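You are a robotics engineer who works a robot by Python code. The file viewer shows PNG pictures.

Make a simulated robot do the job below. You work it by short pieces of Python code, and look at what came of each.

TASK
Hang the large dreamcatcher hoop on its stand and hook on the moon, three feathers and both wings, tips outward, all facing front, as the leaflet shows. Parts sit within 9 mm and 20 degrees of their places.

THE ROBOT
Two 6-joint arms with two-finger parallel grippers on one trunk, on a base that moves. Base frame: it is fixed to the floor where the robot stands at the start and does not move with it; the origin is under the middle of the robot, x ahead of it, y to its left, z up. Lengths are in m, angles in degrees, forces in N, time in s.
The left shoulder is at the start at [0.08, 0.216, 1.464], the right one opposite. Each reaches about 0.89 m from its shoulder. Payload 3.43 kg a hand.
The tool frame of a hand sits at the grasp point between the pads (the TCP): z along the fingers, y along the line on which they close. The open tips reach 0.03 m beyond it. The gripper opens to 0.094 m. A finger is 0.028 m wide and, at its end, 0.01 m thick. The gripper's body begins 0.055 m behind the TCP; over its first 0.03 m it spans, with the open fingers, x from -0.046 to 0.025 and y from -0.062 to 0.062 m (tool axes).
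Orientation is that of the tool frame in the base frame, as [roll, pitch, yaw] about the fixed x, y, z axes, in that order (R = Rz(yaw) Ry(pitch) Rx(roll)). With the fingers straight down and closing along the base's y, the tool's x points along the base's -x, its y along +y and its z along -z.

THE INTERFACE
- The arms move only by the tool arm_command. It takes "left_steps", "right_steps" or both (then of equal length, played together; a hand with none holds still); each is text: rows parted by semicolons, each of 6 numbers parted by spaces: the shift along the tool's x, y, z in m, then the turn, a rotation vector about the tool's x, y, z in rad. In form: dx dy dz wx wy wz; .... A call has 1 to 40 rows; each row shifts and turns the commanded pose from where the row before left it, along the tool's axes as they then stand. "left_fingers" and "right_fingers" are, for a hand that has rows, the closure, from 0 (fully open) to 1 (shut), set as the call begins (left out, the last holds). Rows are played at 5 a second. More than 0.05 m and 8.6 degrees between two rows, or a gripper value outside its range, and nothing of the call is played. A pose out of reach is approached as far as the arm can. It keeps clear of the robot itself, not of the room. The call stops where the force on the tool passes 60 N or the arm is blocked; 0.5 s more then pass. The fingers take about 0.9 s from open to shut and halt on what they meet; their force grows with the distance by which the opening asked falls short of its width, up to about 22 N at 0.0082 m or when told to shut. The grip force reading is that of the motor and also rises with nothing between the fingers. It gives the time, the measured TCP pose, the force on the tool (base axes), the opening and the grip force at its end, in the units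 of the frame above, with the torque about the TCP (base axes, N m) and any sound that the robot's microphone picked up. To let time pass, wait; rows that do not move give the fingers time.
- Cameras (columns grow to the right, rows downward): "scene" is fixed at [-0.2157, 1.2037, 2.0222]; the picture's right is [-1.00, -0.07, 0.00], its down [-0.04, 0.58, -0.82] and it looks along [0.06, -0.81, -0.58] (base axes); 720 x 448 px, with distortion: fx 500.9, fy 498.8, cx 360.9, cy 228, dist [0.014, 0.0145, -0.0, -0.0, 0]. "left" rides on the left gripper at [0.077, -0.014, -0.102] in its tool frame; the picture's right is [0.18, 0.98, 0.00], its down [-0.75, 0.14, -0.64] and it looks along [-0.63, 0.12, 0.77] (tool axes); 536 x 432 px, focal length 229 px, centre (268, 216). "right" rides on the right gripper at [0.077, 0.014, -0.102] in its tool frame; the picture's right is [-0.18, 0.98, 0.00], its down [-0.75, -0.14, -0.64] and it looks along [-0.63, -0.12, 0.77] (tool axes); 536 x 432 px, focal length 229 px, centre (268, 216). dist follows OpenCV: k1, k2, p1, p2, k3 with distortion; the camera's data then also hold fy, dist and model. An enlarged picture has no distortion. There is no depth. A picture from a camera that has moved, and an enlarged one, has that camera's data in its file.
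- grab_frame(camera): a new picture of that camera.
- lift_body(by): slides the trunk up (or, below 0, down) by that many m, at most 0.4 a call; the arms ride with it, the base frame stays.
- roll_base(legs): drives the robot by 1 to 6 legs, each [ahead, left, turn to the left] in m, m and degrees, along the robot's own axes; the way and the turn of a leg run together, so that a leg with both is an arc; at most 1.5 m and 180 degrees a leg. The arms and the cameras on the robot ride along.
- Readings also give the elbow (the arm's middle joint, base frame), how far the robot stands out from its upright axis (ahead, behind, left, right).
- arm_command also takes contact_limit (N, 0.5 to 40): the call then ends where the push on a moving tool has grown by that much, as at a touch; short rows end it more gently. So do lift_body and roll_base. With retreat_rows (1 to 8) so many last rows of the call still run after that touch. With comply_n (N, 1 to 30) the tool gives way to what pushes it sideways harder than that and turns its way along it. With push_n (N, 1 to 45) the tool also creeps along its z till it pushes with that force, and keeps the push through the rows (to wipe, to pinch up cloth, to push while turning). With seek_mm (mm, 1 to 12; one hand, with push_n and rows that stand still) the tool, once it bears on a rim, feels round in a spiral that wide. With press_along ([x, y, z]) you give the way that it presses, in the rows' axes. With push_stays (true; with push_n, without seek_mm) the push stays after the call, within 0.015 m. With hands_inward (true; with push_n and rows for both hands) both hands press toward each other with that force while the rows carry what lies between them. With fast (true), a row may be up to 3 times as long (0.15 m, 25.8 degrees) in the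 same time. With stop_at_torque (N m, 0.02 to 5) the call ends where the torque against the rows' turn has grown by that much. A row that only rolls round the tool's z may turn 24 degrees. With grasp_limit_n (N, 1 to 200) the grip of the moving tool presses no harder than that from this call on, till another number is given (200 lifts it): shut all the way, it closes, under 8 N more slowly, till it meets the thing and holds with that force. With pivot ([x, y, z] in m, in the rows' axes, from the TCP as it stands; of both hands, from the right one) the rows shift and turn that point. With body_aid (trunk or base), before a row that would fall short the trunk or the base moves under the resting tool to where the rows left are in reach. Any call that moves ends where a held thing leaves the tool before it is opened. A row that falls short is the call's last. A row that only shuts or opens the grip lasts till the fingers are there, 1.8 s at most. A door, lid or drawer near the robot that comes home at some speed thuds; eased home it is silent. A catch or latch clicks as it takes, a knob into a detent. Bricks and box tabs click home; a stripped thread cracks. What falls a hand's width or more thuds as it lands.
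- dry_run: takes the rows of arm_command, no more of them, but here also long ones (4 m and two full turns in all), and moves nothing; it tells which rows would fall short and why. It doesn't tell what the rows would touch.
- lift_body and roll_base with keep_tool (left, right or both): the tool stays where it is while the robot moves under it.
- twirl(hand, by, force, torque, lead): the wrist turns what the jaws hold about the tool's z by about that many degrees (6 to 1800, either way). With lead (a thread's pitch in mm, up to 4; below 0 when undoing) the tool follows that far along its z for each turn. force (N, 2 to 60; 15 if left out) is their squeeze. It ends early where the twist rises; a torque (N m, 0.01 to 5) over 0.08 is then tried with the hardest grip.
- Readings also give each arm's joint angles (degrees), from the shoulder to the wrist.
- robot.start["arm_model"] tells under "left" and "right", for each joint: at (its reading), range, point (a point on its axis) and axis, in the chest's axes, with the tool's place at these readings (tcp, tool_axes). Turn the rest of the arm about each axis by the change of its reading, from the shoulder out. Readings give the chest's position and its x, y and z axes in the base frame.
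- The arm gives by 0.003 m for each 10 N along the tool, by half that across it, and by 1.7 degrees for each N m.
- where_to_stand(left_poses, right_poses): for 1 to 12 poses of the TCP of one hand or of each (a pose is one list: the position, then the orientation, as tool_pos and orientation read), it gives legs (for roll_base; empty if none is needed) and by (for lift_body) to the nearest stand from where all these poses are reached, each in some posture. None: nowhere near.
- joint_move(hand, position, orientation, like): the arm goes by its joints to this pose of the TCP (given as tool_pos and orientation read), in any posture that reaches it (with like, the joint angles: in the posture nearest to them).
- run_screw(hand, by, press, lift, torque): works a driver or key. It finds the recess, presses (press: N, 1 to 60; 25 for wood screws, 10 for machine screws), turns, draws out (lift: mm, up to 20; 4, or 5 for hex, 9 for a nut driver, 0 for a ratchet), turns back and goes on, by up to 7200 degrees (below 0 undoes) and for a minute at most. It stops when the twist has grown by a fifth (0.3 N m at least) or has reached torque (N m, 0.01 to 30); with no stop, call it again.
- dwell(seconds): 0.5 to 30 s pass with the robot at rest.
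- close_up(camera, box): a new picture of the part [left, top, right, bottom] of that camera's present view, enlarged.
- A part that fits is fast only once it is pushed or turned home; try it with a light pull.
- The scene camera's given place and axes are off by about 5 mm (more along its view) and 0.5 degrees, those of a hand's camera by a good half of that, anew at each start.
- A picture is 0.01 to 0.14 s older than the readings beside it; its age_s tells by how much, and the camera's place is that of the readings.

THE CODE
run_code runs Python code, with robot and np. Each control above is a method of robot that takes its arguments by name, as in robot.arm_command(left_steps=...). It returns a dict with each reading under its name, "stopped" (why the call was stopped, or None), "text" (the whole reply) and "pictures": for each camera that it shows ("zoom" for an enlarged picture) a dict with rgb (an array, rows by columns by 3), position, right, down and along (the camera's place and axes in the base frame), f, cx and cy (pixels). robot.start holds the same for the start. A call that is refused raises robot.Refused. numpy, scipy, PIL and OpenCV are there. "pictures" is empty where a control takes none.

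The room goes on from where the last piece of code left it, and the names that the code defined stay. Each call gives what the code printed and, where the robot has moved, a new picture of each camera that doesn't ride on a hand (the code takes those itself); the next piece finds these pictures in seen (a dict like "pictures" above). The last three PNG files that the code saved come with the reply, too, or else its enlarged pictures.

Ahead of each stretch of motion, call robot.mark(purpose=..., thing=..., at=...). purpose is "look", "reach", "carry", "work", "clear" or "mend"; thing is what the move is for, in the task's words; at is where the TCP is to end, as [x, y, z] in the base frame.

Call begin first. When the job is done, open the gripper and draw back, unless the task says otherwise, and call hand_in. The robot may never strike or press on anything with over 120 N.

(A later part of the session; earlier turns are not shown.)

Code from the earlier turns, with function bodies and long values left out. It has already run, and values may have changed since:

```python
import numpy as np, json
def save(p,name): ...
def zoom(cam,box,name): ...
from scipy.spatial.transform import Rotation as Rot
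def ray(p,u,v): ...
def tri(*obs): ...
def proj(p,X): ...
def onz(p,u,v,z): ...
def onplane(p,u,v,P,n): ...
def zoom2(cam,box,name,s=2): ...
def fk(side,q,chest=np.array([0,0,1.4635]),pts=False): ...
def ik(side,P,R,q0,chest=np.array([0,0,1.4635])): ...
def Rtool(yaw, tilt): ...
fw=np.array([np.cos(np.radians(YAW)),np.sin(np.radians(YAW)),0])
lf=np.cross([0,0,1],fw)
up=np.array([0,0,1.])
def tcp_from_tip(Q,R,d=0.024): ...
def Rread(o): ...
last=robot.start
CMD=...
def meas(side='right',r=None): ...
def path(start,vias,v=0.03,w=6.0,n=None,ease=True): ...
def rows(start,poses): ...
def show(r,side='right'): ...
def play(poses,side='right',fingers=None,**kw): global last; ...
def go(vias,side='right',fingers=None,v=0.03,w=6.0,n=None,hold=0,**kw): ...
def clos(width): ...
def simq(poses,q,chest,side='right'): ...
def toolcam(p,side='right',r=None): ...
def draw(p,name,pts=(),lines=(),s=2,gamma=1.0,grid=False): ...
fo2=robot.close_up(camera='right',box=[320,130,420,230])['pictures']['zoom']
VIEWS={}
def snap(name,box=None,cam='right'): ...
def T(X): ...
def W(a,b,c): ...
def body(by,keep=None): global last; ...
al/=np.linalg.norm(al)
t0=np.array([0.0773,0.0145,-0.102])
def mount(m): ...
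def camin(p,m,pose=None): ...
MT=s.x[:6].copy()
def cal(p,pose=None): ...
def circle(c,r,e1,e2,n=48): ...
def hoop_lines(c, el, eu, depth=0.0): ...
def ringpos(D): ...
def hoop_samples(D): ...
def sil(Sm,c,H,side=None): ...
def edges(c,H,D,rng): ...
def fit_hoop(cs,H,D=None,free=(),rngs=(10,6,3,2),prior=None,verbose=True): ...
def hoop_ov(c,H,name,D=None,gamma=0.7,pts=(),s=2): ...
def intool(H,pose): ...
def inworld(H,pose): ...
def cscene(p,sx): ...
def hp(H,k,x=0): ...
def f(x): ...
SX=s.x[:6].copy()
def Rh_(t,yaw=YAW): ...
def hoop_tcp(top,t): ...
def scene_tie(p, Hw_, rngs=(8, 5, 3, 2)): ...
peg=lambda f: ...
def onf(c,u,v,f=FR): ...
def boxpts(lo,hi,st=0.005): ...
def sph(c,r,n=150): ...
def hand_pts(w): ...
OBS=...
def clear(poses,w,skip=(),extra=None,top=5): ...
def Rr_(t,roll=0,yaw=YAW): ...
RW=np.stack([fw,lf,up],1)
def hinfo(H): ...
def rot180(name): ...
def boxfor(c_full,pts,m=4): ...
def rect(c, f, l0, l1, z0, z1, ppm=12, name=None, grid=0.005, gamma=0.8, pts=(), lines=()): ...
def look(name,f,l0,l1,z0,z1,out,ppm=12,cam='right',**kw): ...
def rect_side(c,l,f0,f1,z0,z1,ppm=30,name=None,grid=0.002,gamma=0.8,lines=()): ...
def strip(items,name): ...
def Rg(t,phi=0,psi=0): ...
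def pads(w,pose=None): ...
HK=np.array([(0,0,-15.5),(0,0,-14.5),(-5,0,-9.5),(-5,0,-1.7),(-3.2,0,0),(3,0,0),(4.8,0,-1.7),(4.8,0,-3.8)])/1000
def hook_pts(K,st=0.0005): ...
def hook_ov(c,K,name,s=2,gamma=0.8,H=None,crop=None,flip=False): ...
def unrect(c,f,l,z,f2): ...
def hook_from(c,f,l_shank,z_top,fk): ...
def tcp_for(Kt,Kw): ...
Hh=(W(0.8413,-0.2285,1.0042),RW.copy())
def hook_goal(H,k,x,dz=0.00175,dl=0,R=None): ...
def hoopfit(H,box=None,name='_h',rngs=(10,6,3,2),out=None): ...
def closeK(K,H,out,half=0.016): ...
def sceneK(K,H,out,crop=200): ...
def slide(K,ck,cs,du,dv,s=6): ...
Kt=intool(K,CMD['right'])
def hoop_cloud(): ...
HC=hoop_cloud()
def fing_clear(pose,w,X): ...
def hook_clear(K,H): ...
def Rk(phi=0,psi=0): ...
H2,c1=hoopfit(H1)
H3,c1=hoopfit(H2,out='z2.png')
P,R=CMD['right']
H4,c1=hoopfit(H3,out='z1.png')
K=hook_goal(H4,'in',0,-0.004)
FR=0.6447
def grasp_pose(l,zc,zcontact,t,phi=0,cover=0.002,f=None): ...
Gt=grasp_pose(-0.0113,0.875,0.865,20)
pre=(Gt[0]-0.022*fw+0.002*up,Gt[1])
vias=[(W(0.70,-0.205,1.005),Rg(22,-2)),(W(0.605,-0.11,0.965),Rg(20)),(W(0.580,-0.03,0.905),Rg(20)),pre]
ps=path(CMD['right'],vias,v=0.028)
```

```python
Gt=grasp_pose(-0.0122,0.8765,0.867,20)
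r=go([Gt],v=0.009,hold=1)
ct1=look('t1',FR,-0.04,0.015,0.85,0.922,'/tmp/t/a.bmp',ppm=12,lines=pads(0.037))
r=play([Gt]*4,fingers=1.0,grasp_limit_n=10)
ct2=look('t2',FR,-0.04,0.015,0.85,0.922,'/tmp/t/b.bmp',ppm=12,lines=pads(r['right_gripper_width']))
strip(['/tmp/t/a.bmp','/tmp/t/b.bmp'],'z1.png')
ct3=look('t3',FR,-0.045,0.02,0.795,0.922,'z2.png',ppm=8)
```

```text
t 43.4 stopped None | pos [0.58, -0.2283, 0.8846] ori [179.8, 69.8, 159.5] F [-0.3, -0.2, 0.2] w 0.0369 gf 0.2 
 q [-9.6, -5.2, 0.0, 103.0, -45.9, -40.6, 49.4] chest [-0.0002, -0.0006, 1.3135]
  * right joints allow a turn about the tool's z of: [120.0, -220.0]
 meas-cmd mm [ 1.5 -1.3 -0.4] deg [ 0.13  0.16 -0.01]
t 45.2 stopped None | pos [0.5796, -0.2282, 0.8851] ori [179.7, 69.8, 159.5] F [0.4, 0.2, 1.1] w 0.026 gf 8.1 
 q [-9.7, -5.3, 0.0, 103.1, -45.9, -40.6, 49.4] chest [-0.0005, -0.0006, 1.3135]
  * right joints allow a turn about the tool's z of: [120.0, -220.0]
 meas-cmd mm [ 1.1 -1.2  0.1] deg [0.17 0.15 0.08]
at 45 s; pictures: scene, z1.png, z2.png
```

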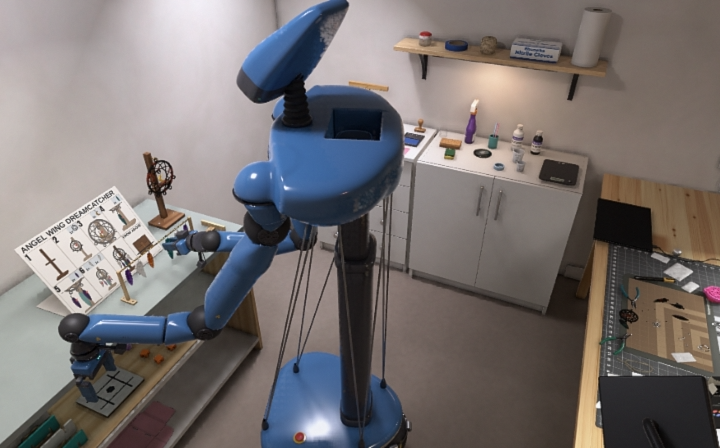

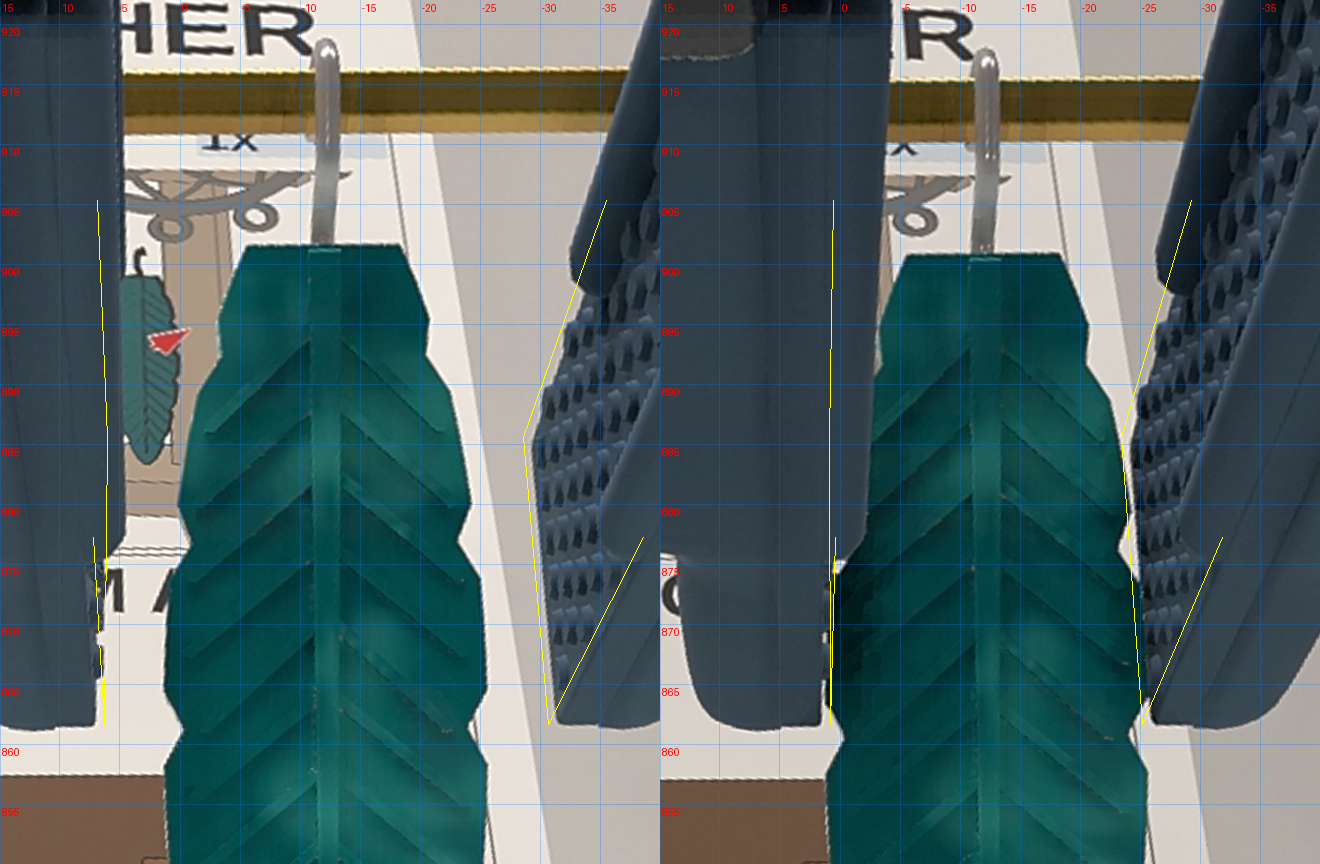

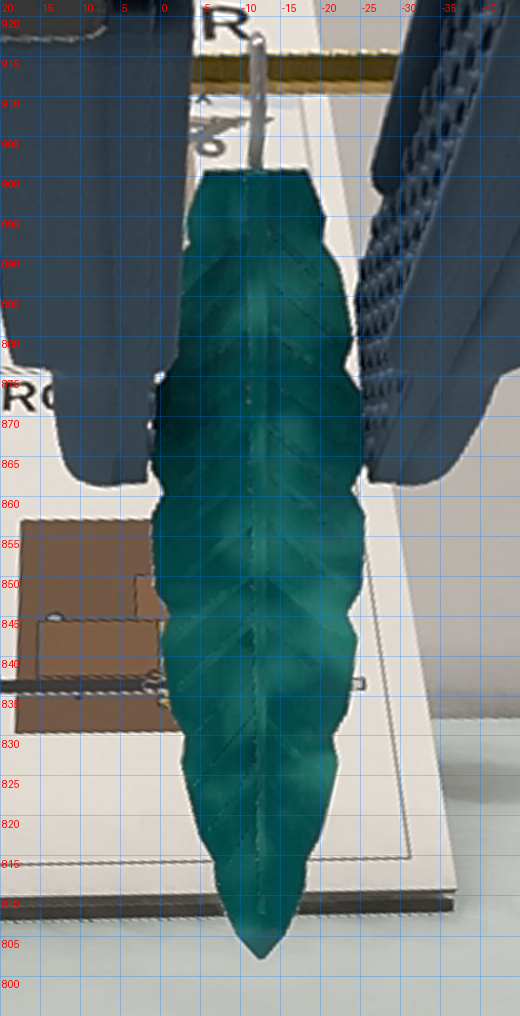

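```python
HK[-1,2]=-0.0034
K=hook_from(ct2,FR,-0.01215,0.9181,FR);print(T(K[0]),'rail top',T(unrect(ct2,FR,-0.012,0.9155,FR-0.002)));Kt=intool(K,CMD['right'])
def heldpts(Kt,length,l0,l1): return boxpts(np.array([-.003,l0,-.0155-length]),np.array([.003,l1,-.0155]),.004)@Kt[1].T+Kt[0]
def unhook(lift=0.005):
    P,R=CMD['right'];a=(P+lift*up-0.0007*fw,R);b=(a[0]-0.015*fw+0.0005*up,R)
    return [(P+0.6*lift*up-0.0003*fw,R),a,a,(a[0]-0.005*fw,R),b]
OBS.pop('teal');OBS['hoop']=([0.838,-0.306,0.935],[0.845,-0.151,1.09])
uh=unhook();R=uh[-1][1]
end=tcp_for(Kt,hook_goal(H4,'C',-0.020,0.0016));print(T(end[0]))
vias=[(W(0.575,-0.04,0.90),R),(W(0.565,-0.15,0.92),R),(W(0.62,-0.222,0.925),R),(W(0.73,-0.229,0.903),R),end]
ps=uh+path(uh[-1],vias,v=0.027);clear(ps[4:],0.026,extra=heldpts(Kt,0.098,-.014,.014),top=8);print(len(ps))
q=simq(ps[::3]+[ps[-1]],last['right_joint angles'],np.array(last['chest position']))
```

```text
[ 0.6447 -0.0116  0.9155] rail top [ 0.6427 -0.0118  0.9146]
[ 0.7977 -0.2285  0.8983]
clear: [(('fing', 'w1'), np.float64(6.9), 1), (('held', 'rail'), np.float64(11.3), 0), (('fing', 'rail'), np.float64(15.2), 0), (('held', 'w1'), np.float64(18.4), 1), (('held', 'stbase'), np.float64(19.3), 21), (('body', 'postR'), np.float64(20.1), 16), (('held', 'cradle'), np.float64(20.9), 15), (('held', 'hoop'), np.float64(25.8), 21)]
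26
[ 0.578 -0.227  0.888] [-10.  -5.   0. 103. -46. -41.  50.] 0.0
[ 0.573 -0.225  0.89 ] [-11.  -6.   0. 105. -46. -42.  50.] 0.0
[ 0.553 -0.224  0.893] [-11.  -9.   0. 108. -47. -43.  50.] 0.0
[ 0.512 -0.251  0.905] [ -7. -16.   0. 116. -42. -41.  45.] 0.0
[ 0.478 -0.328  0.919] [ 12. -21.   0. 123. -15. -33.  16.] 0.0
[ 0.496 -0.41   0.925] [ 28. -14.   0. 118.  13. -35. -13.] 0.0
[ 0.554 -0.451  0.914] [ 30.  -3.   0. 105.  16. -34. -17.] 0.0
[ 0.63  -0.477  0.901] [ 28.  10.   0.  88.  15. -29. -15.] 0.0
[ 0.666 -0.49   0.898] [ 27.  16.   0.  79.  14. -26. -15.] 0.0
[ 0.669 -0.491  0.898] [ 27.  17.   0.  78.  14. -26. -15.] 0.0
at 45 s; pictures: none, as the robot has not moved
```

```python
vias=[(W(0.578,-0.028,0.897),R),(W(0.566,-0.15,0.922),R),(W(0.62,-0.224,0.93),R),(W(0.73,-0.229,0.905),R),end]
ps=uh+path(uh[-1],vias,v=0.027);clear(ps[4:],0.026,extra=heldpts(Kt,0.098,-.014,.014),top=4)
robot.mark(purpose='carry',thing='teal feather',at=tcp_for(Kt,hook_goal(H4,'C',0,-0.003))[0].tolist())
r=play(ps+[ps[-1]])
H1,c1=hoopfit(H4,out='z1.png')
K=inworld(Kt,CMD['right']);print('hook rel ring mm',T(K[0]-hp(H1,'C'))*1000)
ck=closeK(K,H1,'z2.png');cs=sceneK(K,H1,'z3.png')
```

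```text
clear: [(('fing', 'w1'), np.float64(7.4), 1), (('held', 'rail'), np.float64(11.3), 0), (('fing', 'rail'), np.float64(15.2), 0), (('held', 'w1'), np.float64(18.7), 0)]
t 50.8 stopped None | pos [0.6694, -0.4925, 0.8992] ori [179.7, 69.8, 159.6] F [-0.1, 0.9, 0.2] w 0.026 gf 8.1 
 q [27.2, 16.8, 0.0, 78.6, 14.7, -26.5, -15.6] chest [-0.0002, -0.0008, 1.3135]
  * right joints allow a turn about the tool's z of: [190.0, -150.0]
 meas-cmd mm [ 0.5 -1.5  0.9] deg [0.17 0.15 0.18]
n 26 inl 18 med 0.48
hoop [ 0.8569 -0.2192  1.0042] rot(fw,lf,up) [-5.39 12.21 15.05] top [ 0.8722 -0.2098  1.0799]
hook rel ring mm [-20.5611   0.5692   0.1311]
tie [ 0.41  0.4  -0.52] 61 26
at 51 s; pictures: scene, z1.png, z2.png, z3.png
```

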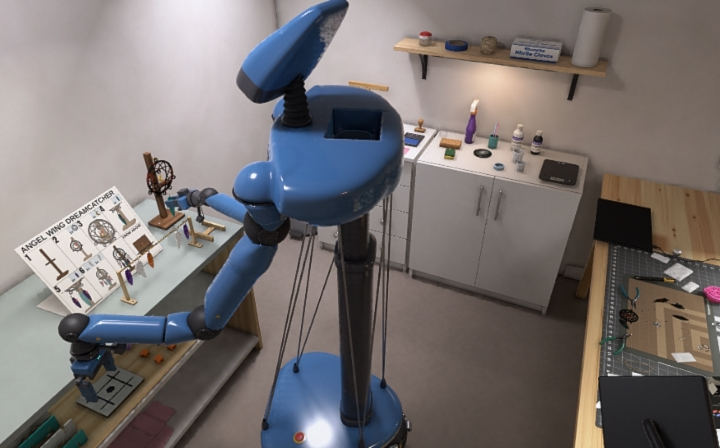

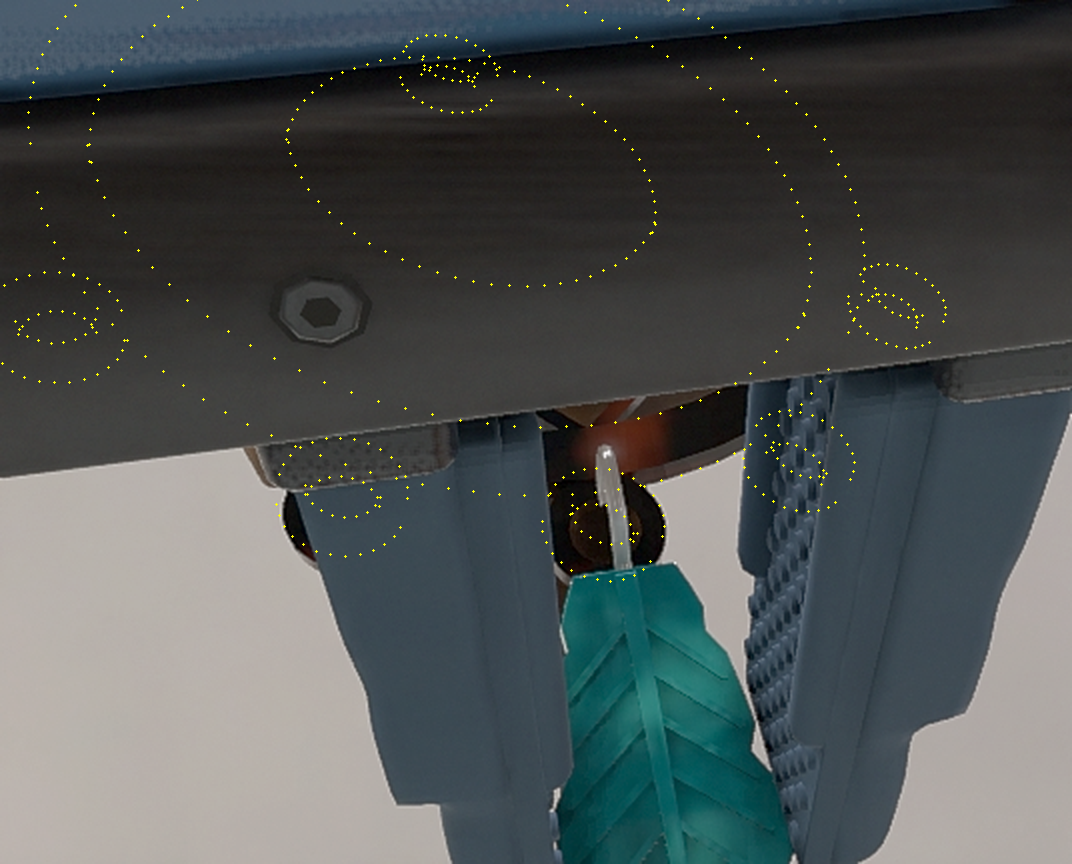

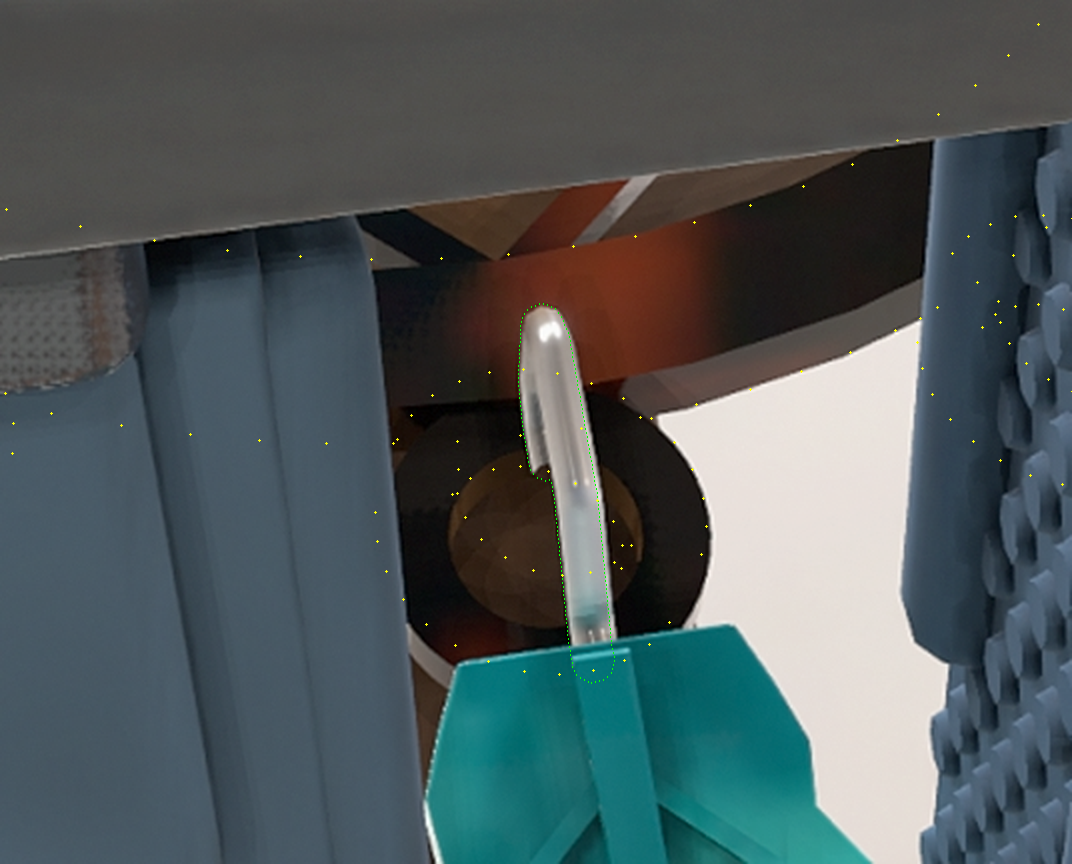

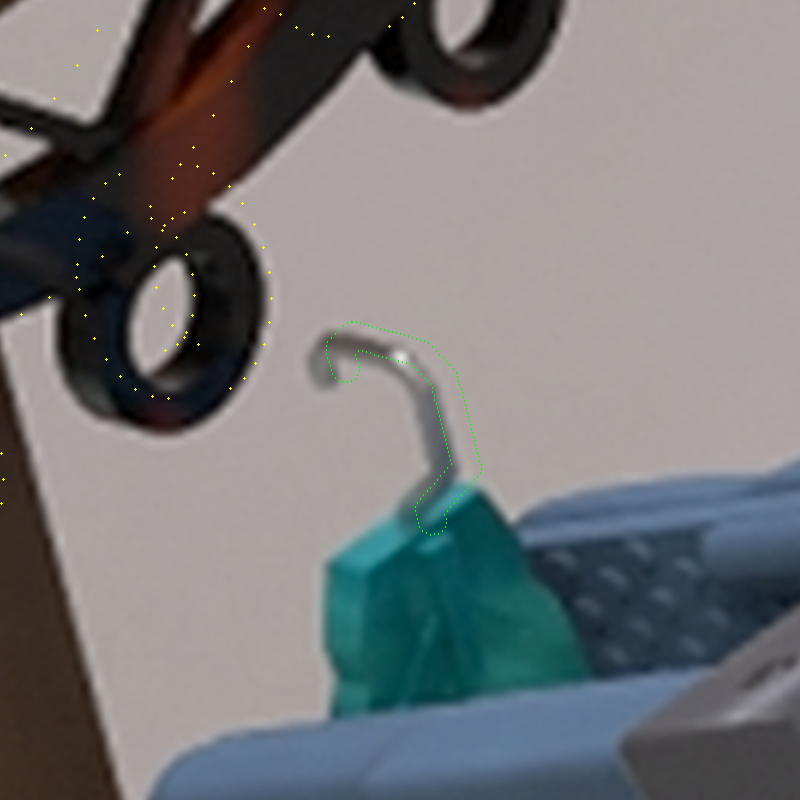

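```python
S_box=[132,150,192,212]
_c=scene_tie(VIEWS['shp'],Hh);print(_c['position']-cscene(VIEWS['shp'],SX)['position'])
SX2=SX.copy();SX2[:3]+=np.array([-0.86,-0.08,0.02])/1000
Htop=hp(H4,'top')
def hoop_scene(H,rngs=(12,8,5,3,2),out=None):
    c=cscene(snap('_hs',S_box,'scene'),SX2)
    pr=lambda H2:np.r_[(hp(H2,'top')-Htop)/np.array([0.0004,0.001,0.0002]),Rot.from_matrix(RW.T@H2[1]).as_rotvec()[1:]/np.radians(0.3)]
    H2,_=fit_hoop([c],H,rngs=rngs,prior=pr);hinfo(H2)
    if out:hoop_ov(c,H2,out)
    return H2
Hs=hoop_scene(H4)
def ringview(H,k,out,half=0.014):
    X=hp(H,k,-0.002);t=T(X)
    return look('_r',t[0],t[1]-half,t[1]+half,t[2]-half,t[2]+half,out,ppm=30,grid=0.002,gamma=0.6,lines=[circle(X,r_,lf,up) for r_ in(0.005,0.0085)])
cr=ringview(Hs,'C','z1.png');print(T(hp(Hs,'C',-0.002)))
```

```text
tie [-1.23  0.13 -0.29] 364 317
[-0.0012  0.0001 -0.0003]
n 385 inl 347 med 0.18
hoop [ 0.8363 -0.2237  1.0082] rot(fw,lf,up) [ 0.05 -0.01  0.17] top [ 0.8363 -0.2237  1.0859]
[ 0.8343 -0.2236  0.9305]
at 51 s; pictures: z1.png
```

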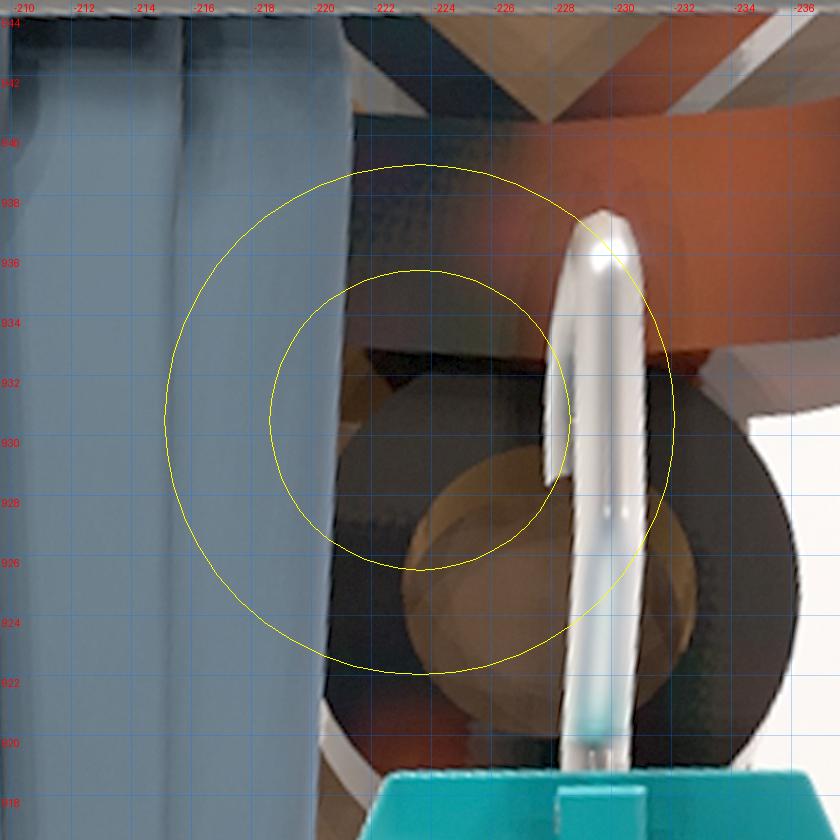

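```python
_S=cscene(robot.start['pictures']['scene'],SX2);dview=H4[0]-_S['position'];dview/=np.linalg.norm(dview);SX2[:3]+=dview*0.007
SX=SX2.copy()
def hoop_scene(H,rngs=(12,8,5,3,2),out=None):
    c=cscene(snap('_hs',S_box,'scene'),SX2)
    H2,_=fit_hoop([c],H,rngs=rngs)
    t=-(hp(H2,'top')-Htop)@dview;H2=(H2[0]+t*dview,H2[1]);print('slid',round(t*1000,1));hinfo(H2)
    if out:hoop_ov(c,H2,out)
    return H2
Hs=hoop_scene(H4)
cr=ringview(Hs,'C','z1.png');print(T(hp(Hs,'C',-0.002)))
```

```text
n 378 inl 339 med 0.24
slid 1.8
hoop [ 0.8411 -0.2279  1.0049] rot(fw,lf,up) [ 0.04 -0.03  0.21] top [ 0.8411 -0.2279  1.0826]
[ 0.8392 -0.2278  0.9272]
at 51 s; pictures: z1.png
```

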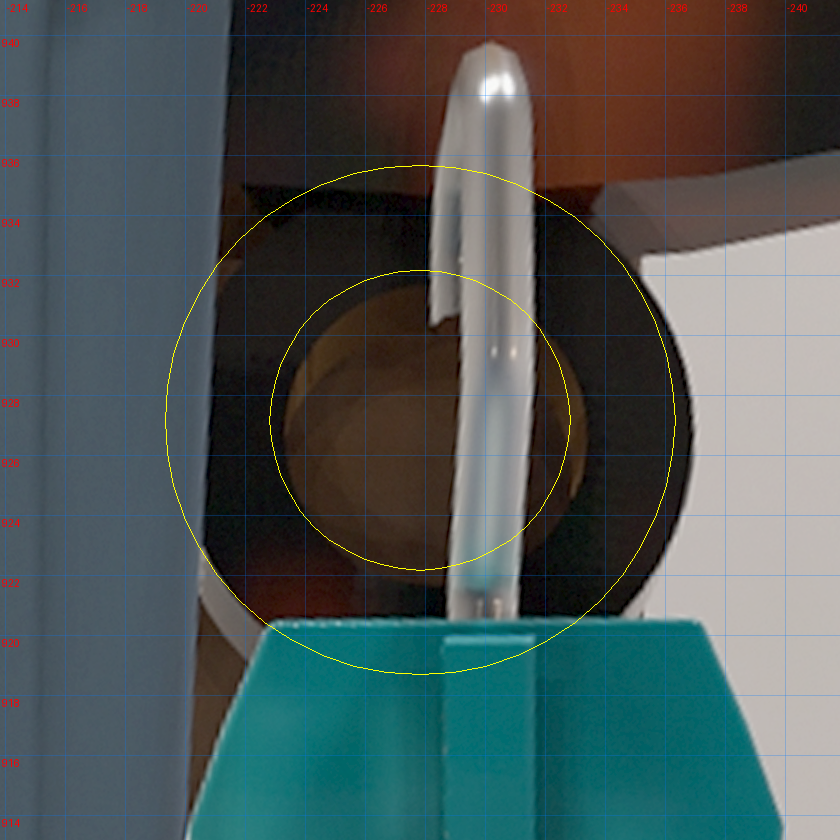

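```python
def shiftH(H,dl,dz): return (H[0]+dl/1000*lf+dz/1000*up,H[1])
H1=shiftH(Hs,-0.55,-0.5)
K=inworld(Kt,CMD['right']);print('hook rel ring mm',T(K[0]-hp(H1,'C'))*1000)
cs=sceneK(K,H1,'z1.png')
```

```text
hook rel ring mm [-20.0937   0.4642   2.0818]
tie [-0.52  0.1  -0.2 ] 330 311
at 51 s; pictures: z1.png
```

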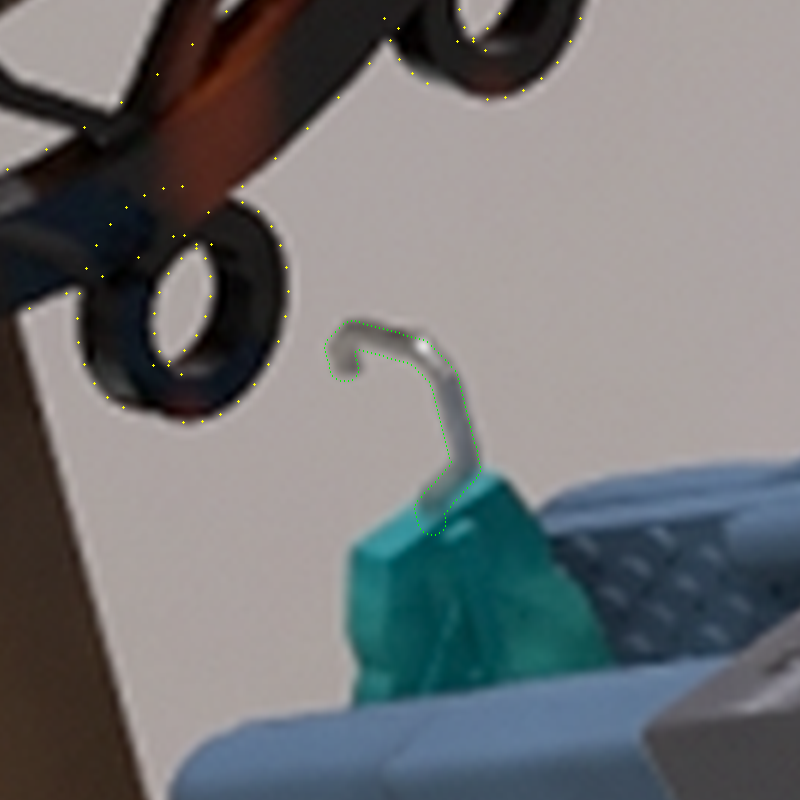

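```python
vias=[tcp_for(Kt,hook_goal(H1,'C',x,0.0013)) for x in(-0.012,-0.0008)]
print(fing_clear(tcp_for(Kt,hook_goal(H1,'C',0,-0.004)),0.032,HC@H1[1].T+H1[0]))
r=go(vias,v=0.005,w=2,hold=1,contact_limit=3)
Hs=hoop_scene(Hs);cr=ringview(H1,'C','/tmp/t/a.bmp')
K=inworld(Kt,CMD['right']);cs=sceneK(K,H1,'/tmp/t/b.bmp');strip(['/tmp/t/a.bmp','/tmp/t/b.bmp'],'z1.png')
```

```text
[np.float64(21.9), np.float64(22.5)]
t 52.6 stopped None | pos [0.6869, -0.4996, 0.8981] ori [179.7, 69.8, 159.5] F [0.9, 0.2, -0.2] w 0.026 gf 8.4 
 q [27.0, 20.1, 0.0, 73.5, 15.4, -24.7, -16.3] chest [-0.0003, -0.0007, 1.3135]
  * right joints allow a turn about the tool's z of: [190.0, -150.0]
 meas-cmd mm [ 0.1 -1.5  0.6] deg [0.17 0.15 0.08]
n 376 inl 336 med 0.23
slid 1.6
hoop [ 0.8411 -0.2279  1.0049] rot(fw,lf,up) [ 0.04 -0.02  0.21] top [ 0.8411 -0.2279  1.0826]
tie [-0.57  0.12 -0.23] 339 322
at 53 s; pictures: scene, z1.png
```

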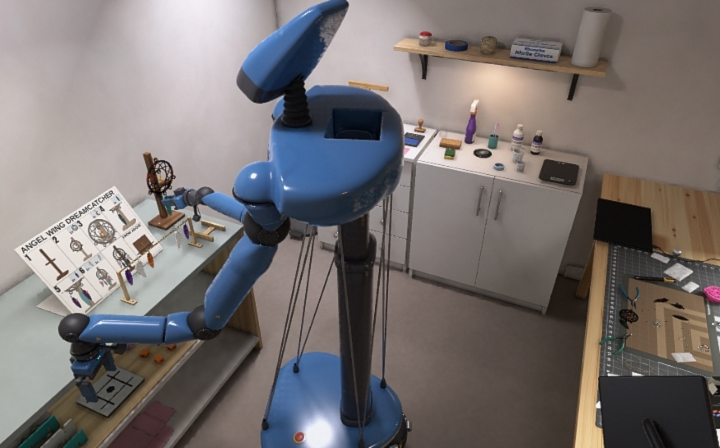

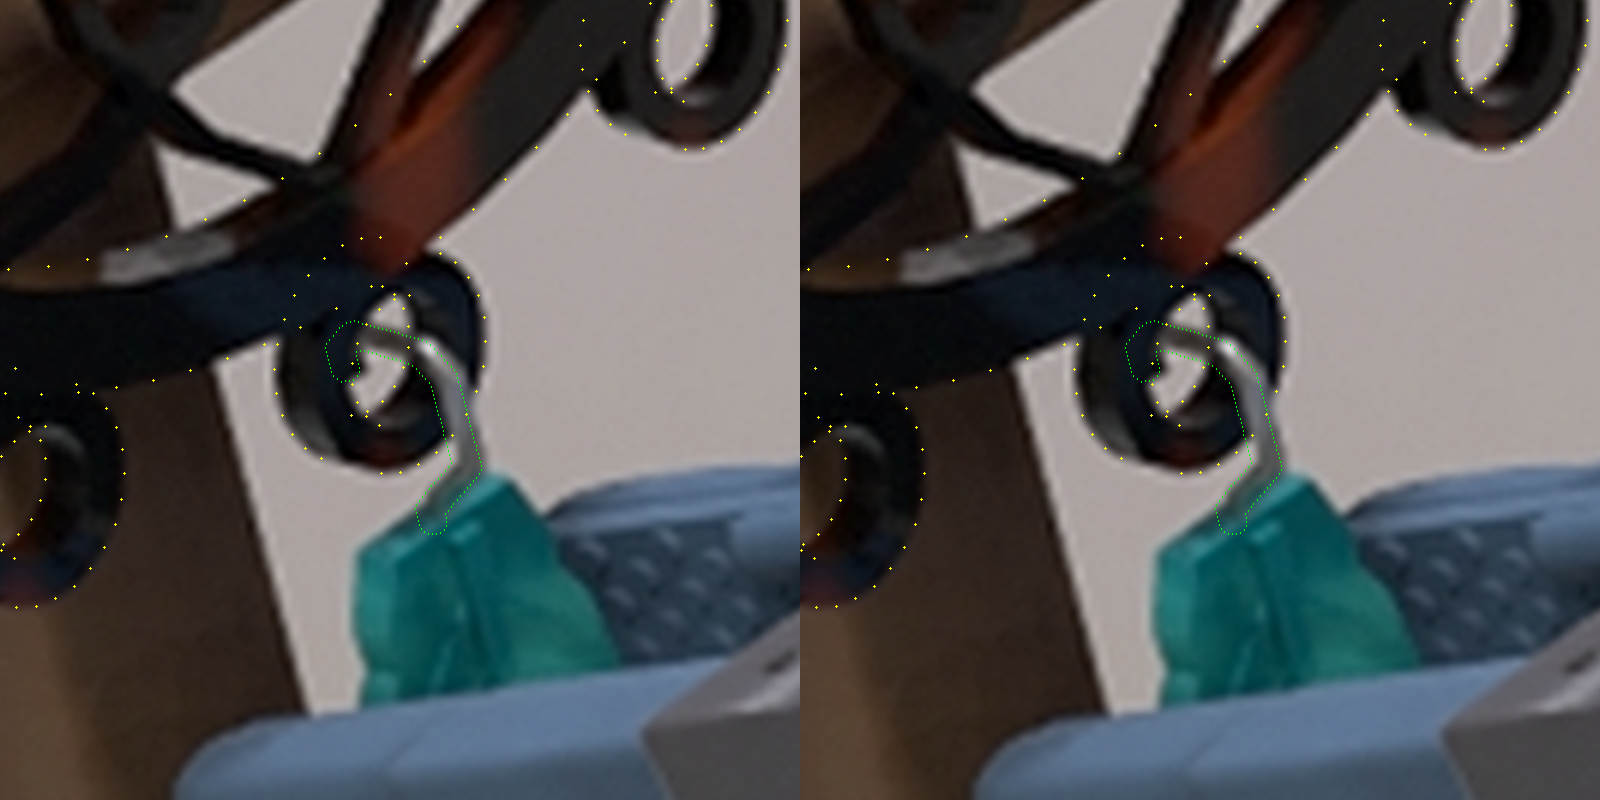

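```python
r=go([tcp_for(Kt,hook_goal(H1,'C',0.0,-0.0035))],n=2,hold=1)
K=inworld(Kt,CMD['right']);cs=sceneK(K,H1,'/tmp/t/b.bmp');ringview(H1,'C','/tmp/t/c.bmp');strip(['/tmp/t/c.bmp','/tmp/t/b.bmp'],'z1.png')
P,R=CMD['right'];Pc=P-0.03*fw+0.004*up
robot.mark(purpose='clear',thing='teal feather',at=Pc.tolist())
r=play([CMD['right']]*3+path(CMD['right'],[(Pc,R)],v=0.011),fingers=clos(0.034))
Hs=hoop_scene(Hs);p=snap('_o',[132,150,200,225],'scene');draw(p,'z2.png')
```

```text
t 53.5 stopped None | pos [0.6876, -0.4991, 0.8932] ori [179.8, 69.7, 159.6] F [0.2, -0.1, -0.9] w 0.026 gf 8.4 
 q [26.9, 20.2, 0.0, 72.5, 15.6, -23.9, -16.6] chest [-0.0002, -0.0008, 1.3135]
  * right joints allow a turn about the tool's z of: [190.0, -150.0]
 meas-cmd mm [ 0.  -0.7  0.5] deg [0.17 0.26 0.09]
tie [-0.56  0.1  -0.2 ] 329 313
t 55.6 stopped None | pos [0.6595, -0.4894, 0.8981] ori [179.7, 69.7, 159.5] F [0.3, 0.3, -0.5] w 0.0339 gf 0.0 
 q [27.4, 15.0, 0.0, 80.8, 15.0, -27.0, -15.8] chest [-0.0004, -0.0007, 1.3135]
  * right joints allow a turn about the tool's z of: [190.0, -150.0]
 meas-cmd mm [ 0.  -1.4  1.4] deg [0.2  0.25 0.08]
n 378 inl 341 med 0.22
slid 1.8
hoop [ 0.8411 -0.2279  1.0049] rot(fw,lf,up) [ 0.03 -0.05  0.23] top [ 0.8411 -0.2279  1.0826]
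at 56 s; pictures: scene, z1.png, z2.png
```

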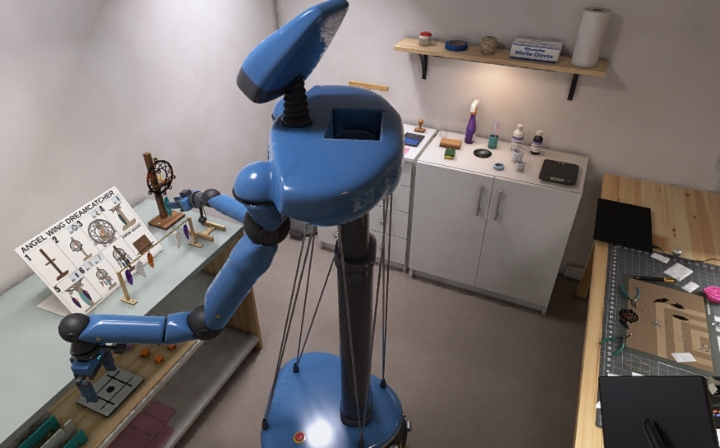

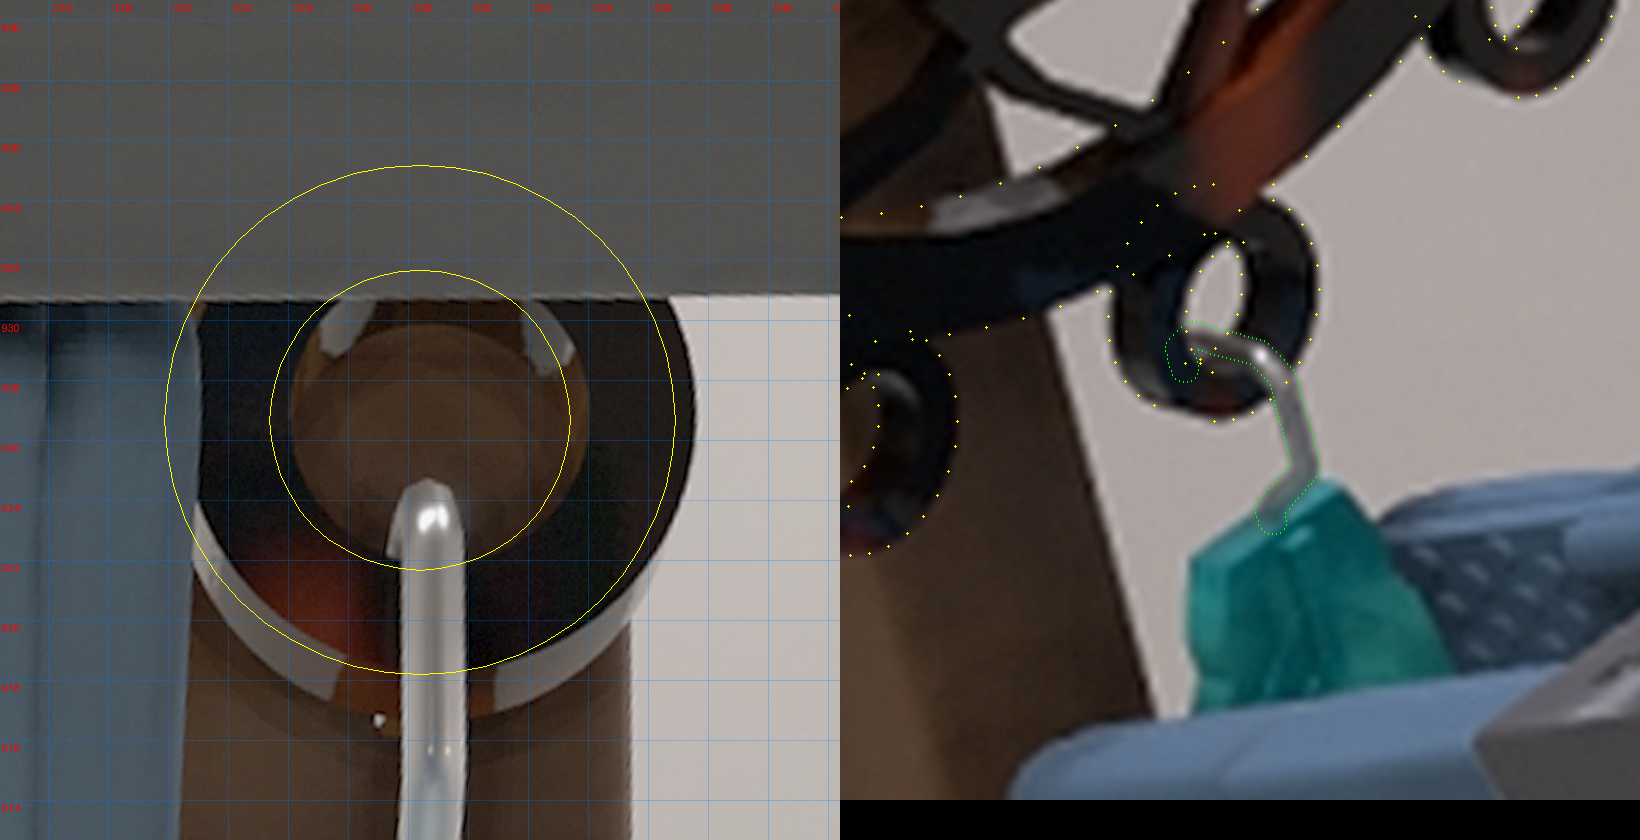

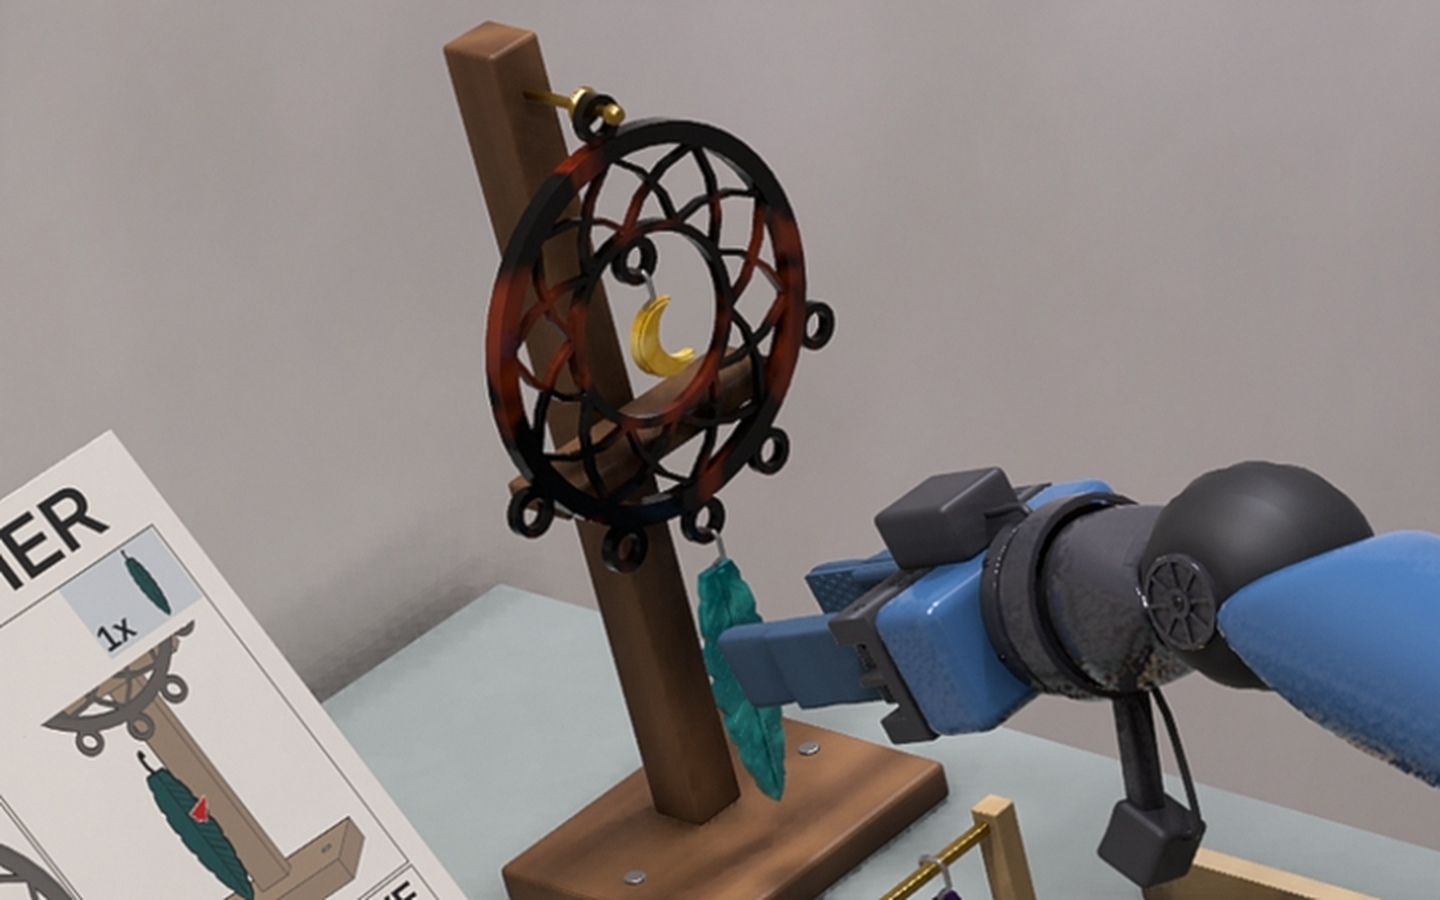

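```python
cf2=camin(fo2,MT)
for uv in [(657,272),(550,268),(430,105),(800,452),(1060,742),(365,305)]:
    print(uv,[ (onplane(cf2,uv[0]/2,uv[1]/2,[x,0,0],np.array([1.,0,0]))*1000-[0,47,0]).round(1) for x in(0.014,0.011)])
Gp=grasp_pose(-0.110,0.887,0.878,20);pre=(Gp[0]-0.022*fw+0.002*up,Gp[1]);R=Gp[1]
OBS['tealH']=([0.838,-0.242,0.808],[0.845,-0.214,0.93])
vias=[(W(0.70,-0.230,0.925),R),(W(0.605,-0.215,0.935),R),(W(0.572,-0.15,0.915),R),(W(0.582,-0.114,0.900),R),pre]
ps=path(CMD['right'],vias,v=0.028);clear(ps,0.032);print(len(ps))
q=simq(ps[::3]+[ps[-1]],last['right_joint angles'],np.array(last['chest position']))
```

```text
(657, 272) [array([14. , 15.2,  1.6]), array([11. , 17.5,  6.7])]
(550, 268) [array([14. , 10.1,  4. ]), array([11. , 12.1,  9.2])]
(430, 105) [array([14. , 10.3, 28.3]), array([11. , 12.4, 34.7])]
(800, 452) [array([ 14. ,  14.7, -17.9]), array([ 11. ,  17. , -13.8])]
(1060, 742) [array([ 14. ,  15.3, -40.7]), array([ 11. ,  17.6, -37.6])]
(365, 305) [array([14. , -0.8,  3.1]), array([11. ,  0.8,  8.3])]
clear: [(('fing', 'postR'), np.float64(6.9), 14), (('fing', 'w1'), np.float64(7.5), 14), (('fing', 'p1'), np.float64(7.5), 14), (('fing', 'rail'), np.float64(13.2), 14), (('fing', 'tealH'), np.float64(20.8), 0)]
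15
[ 0.656 -0.487  0.898] [ 27.  14.   0.  82.  15. -27. -15.] 0.0
[ 0.605 -0.47   0.918] [ 28.   6.   0.  96.  14. -33. -15.] 0.0
[ 0.52  -0.435  0.933] [ 30.  -8.   0. 114.  16. -38. -16.] 0.0
[ 0.486 -0.37   0.926] [ 21. -18.   0. 121.   1. -34.  -1.] 0.0
[ 0.508 -0.309  0.9  ] [  6. -17.   0. 116. -26. -32.  27.] 0.0
[ 0.524 -0.311  0.898] [  6. -14.   0. 114. -26. -32.  27.] 0.0
at 56 s; pictures: none, as the robot has not moved
```

```python
def hand_pts(w):
    d={};F=[]
    for sg in(1,-1):
        F.append(boxpts(np.array([-.014,w/2,.006]),np.array([.014,w/2+.0103,.03]),.002)*[1,sg,1]);F.append(boxpts(np.array([-.014,w/2,-.055]),np.array([.014,w/2+.017,.006]),.004)*[1,sg,1])
    d['fing']=np.concatenate(F)
    d['body']=np.concatenate([boxpts(np.array([-.025,-.064,-.108]),np.array([.025,.064,-.055])),boxpts(np.array([-.046,-.02,-.1]),np.array([-.025,.02,-.058]))])
    d['cam']=np.concatenate([sph(t0-0.014*al,0.024),boxpts(np.array([.03,0.0,-.135]),np.array([.08,.024,-.11]))])
    a=np.linspace(0,2*np.pi,30);d['wrist']=np.concatenate([np.stack([.043*np.cos(a),.043*np.sin(a),0*a+z],1) for z in np.arange(-.2,-.105,.008)]+[sph(np.array([0,0,-.205]),.05)])
    return d
def fing_clear(pose,w,X):
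    Y=(X-pose[0])@pose[1];out=[]
    for sg in(1,-1):
        Z=Y*[1,sg,1];d=9
        for lo,hi in(([-.014,w/2,.006],[.014,w/2+.0103,.03]),([-.014,w/2,-.055],[.014,w/2+.017,.006])):
            e=np.maximum(np.array(lo)-Z,Z-np.array(hi));sd=np.linalg.norm(np.maximum(e,0),axis=1)+np.minimum(e.max(1),0);d=min(d,sd.min())
        out.append(round(float(d*1000),1))
    return out
robot.mark(purpose='reach',thing='purple feather',at=Gp[0].tolist())
r=play(ps+[ps[-1]],fingers=clos(0.027))
cp0=look('p0',FR,-0.15,-0.085,0.825,0.925,'z1.png',ppm=10,lines=pads(0.027))
p=snap('p0f');draw(p,'z2.png');rot180('z2.png')
```

```text
t 59.0 stopped None | pos [0.525, -0.3113, 0.8966] ori [179.3, 70.0, 159.1] F [0.7, 0.1, -0.3] w 0.0271 gf 0.1 
 q [6.4, -14.4, 0.0, 113.7, -24.7, -32.2, 26.3] chest [-0.0004, -0.0007, 1.3135]
  * right joints allow a turn about the tool's z of: [140.0, -200.0]
 meas-cmd mm [ 1.2 -0.3 -1. ] deg [ 0.22 -0.08  0.06]
at 59 s; pictures: scene, z1.png, z2.png
```

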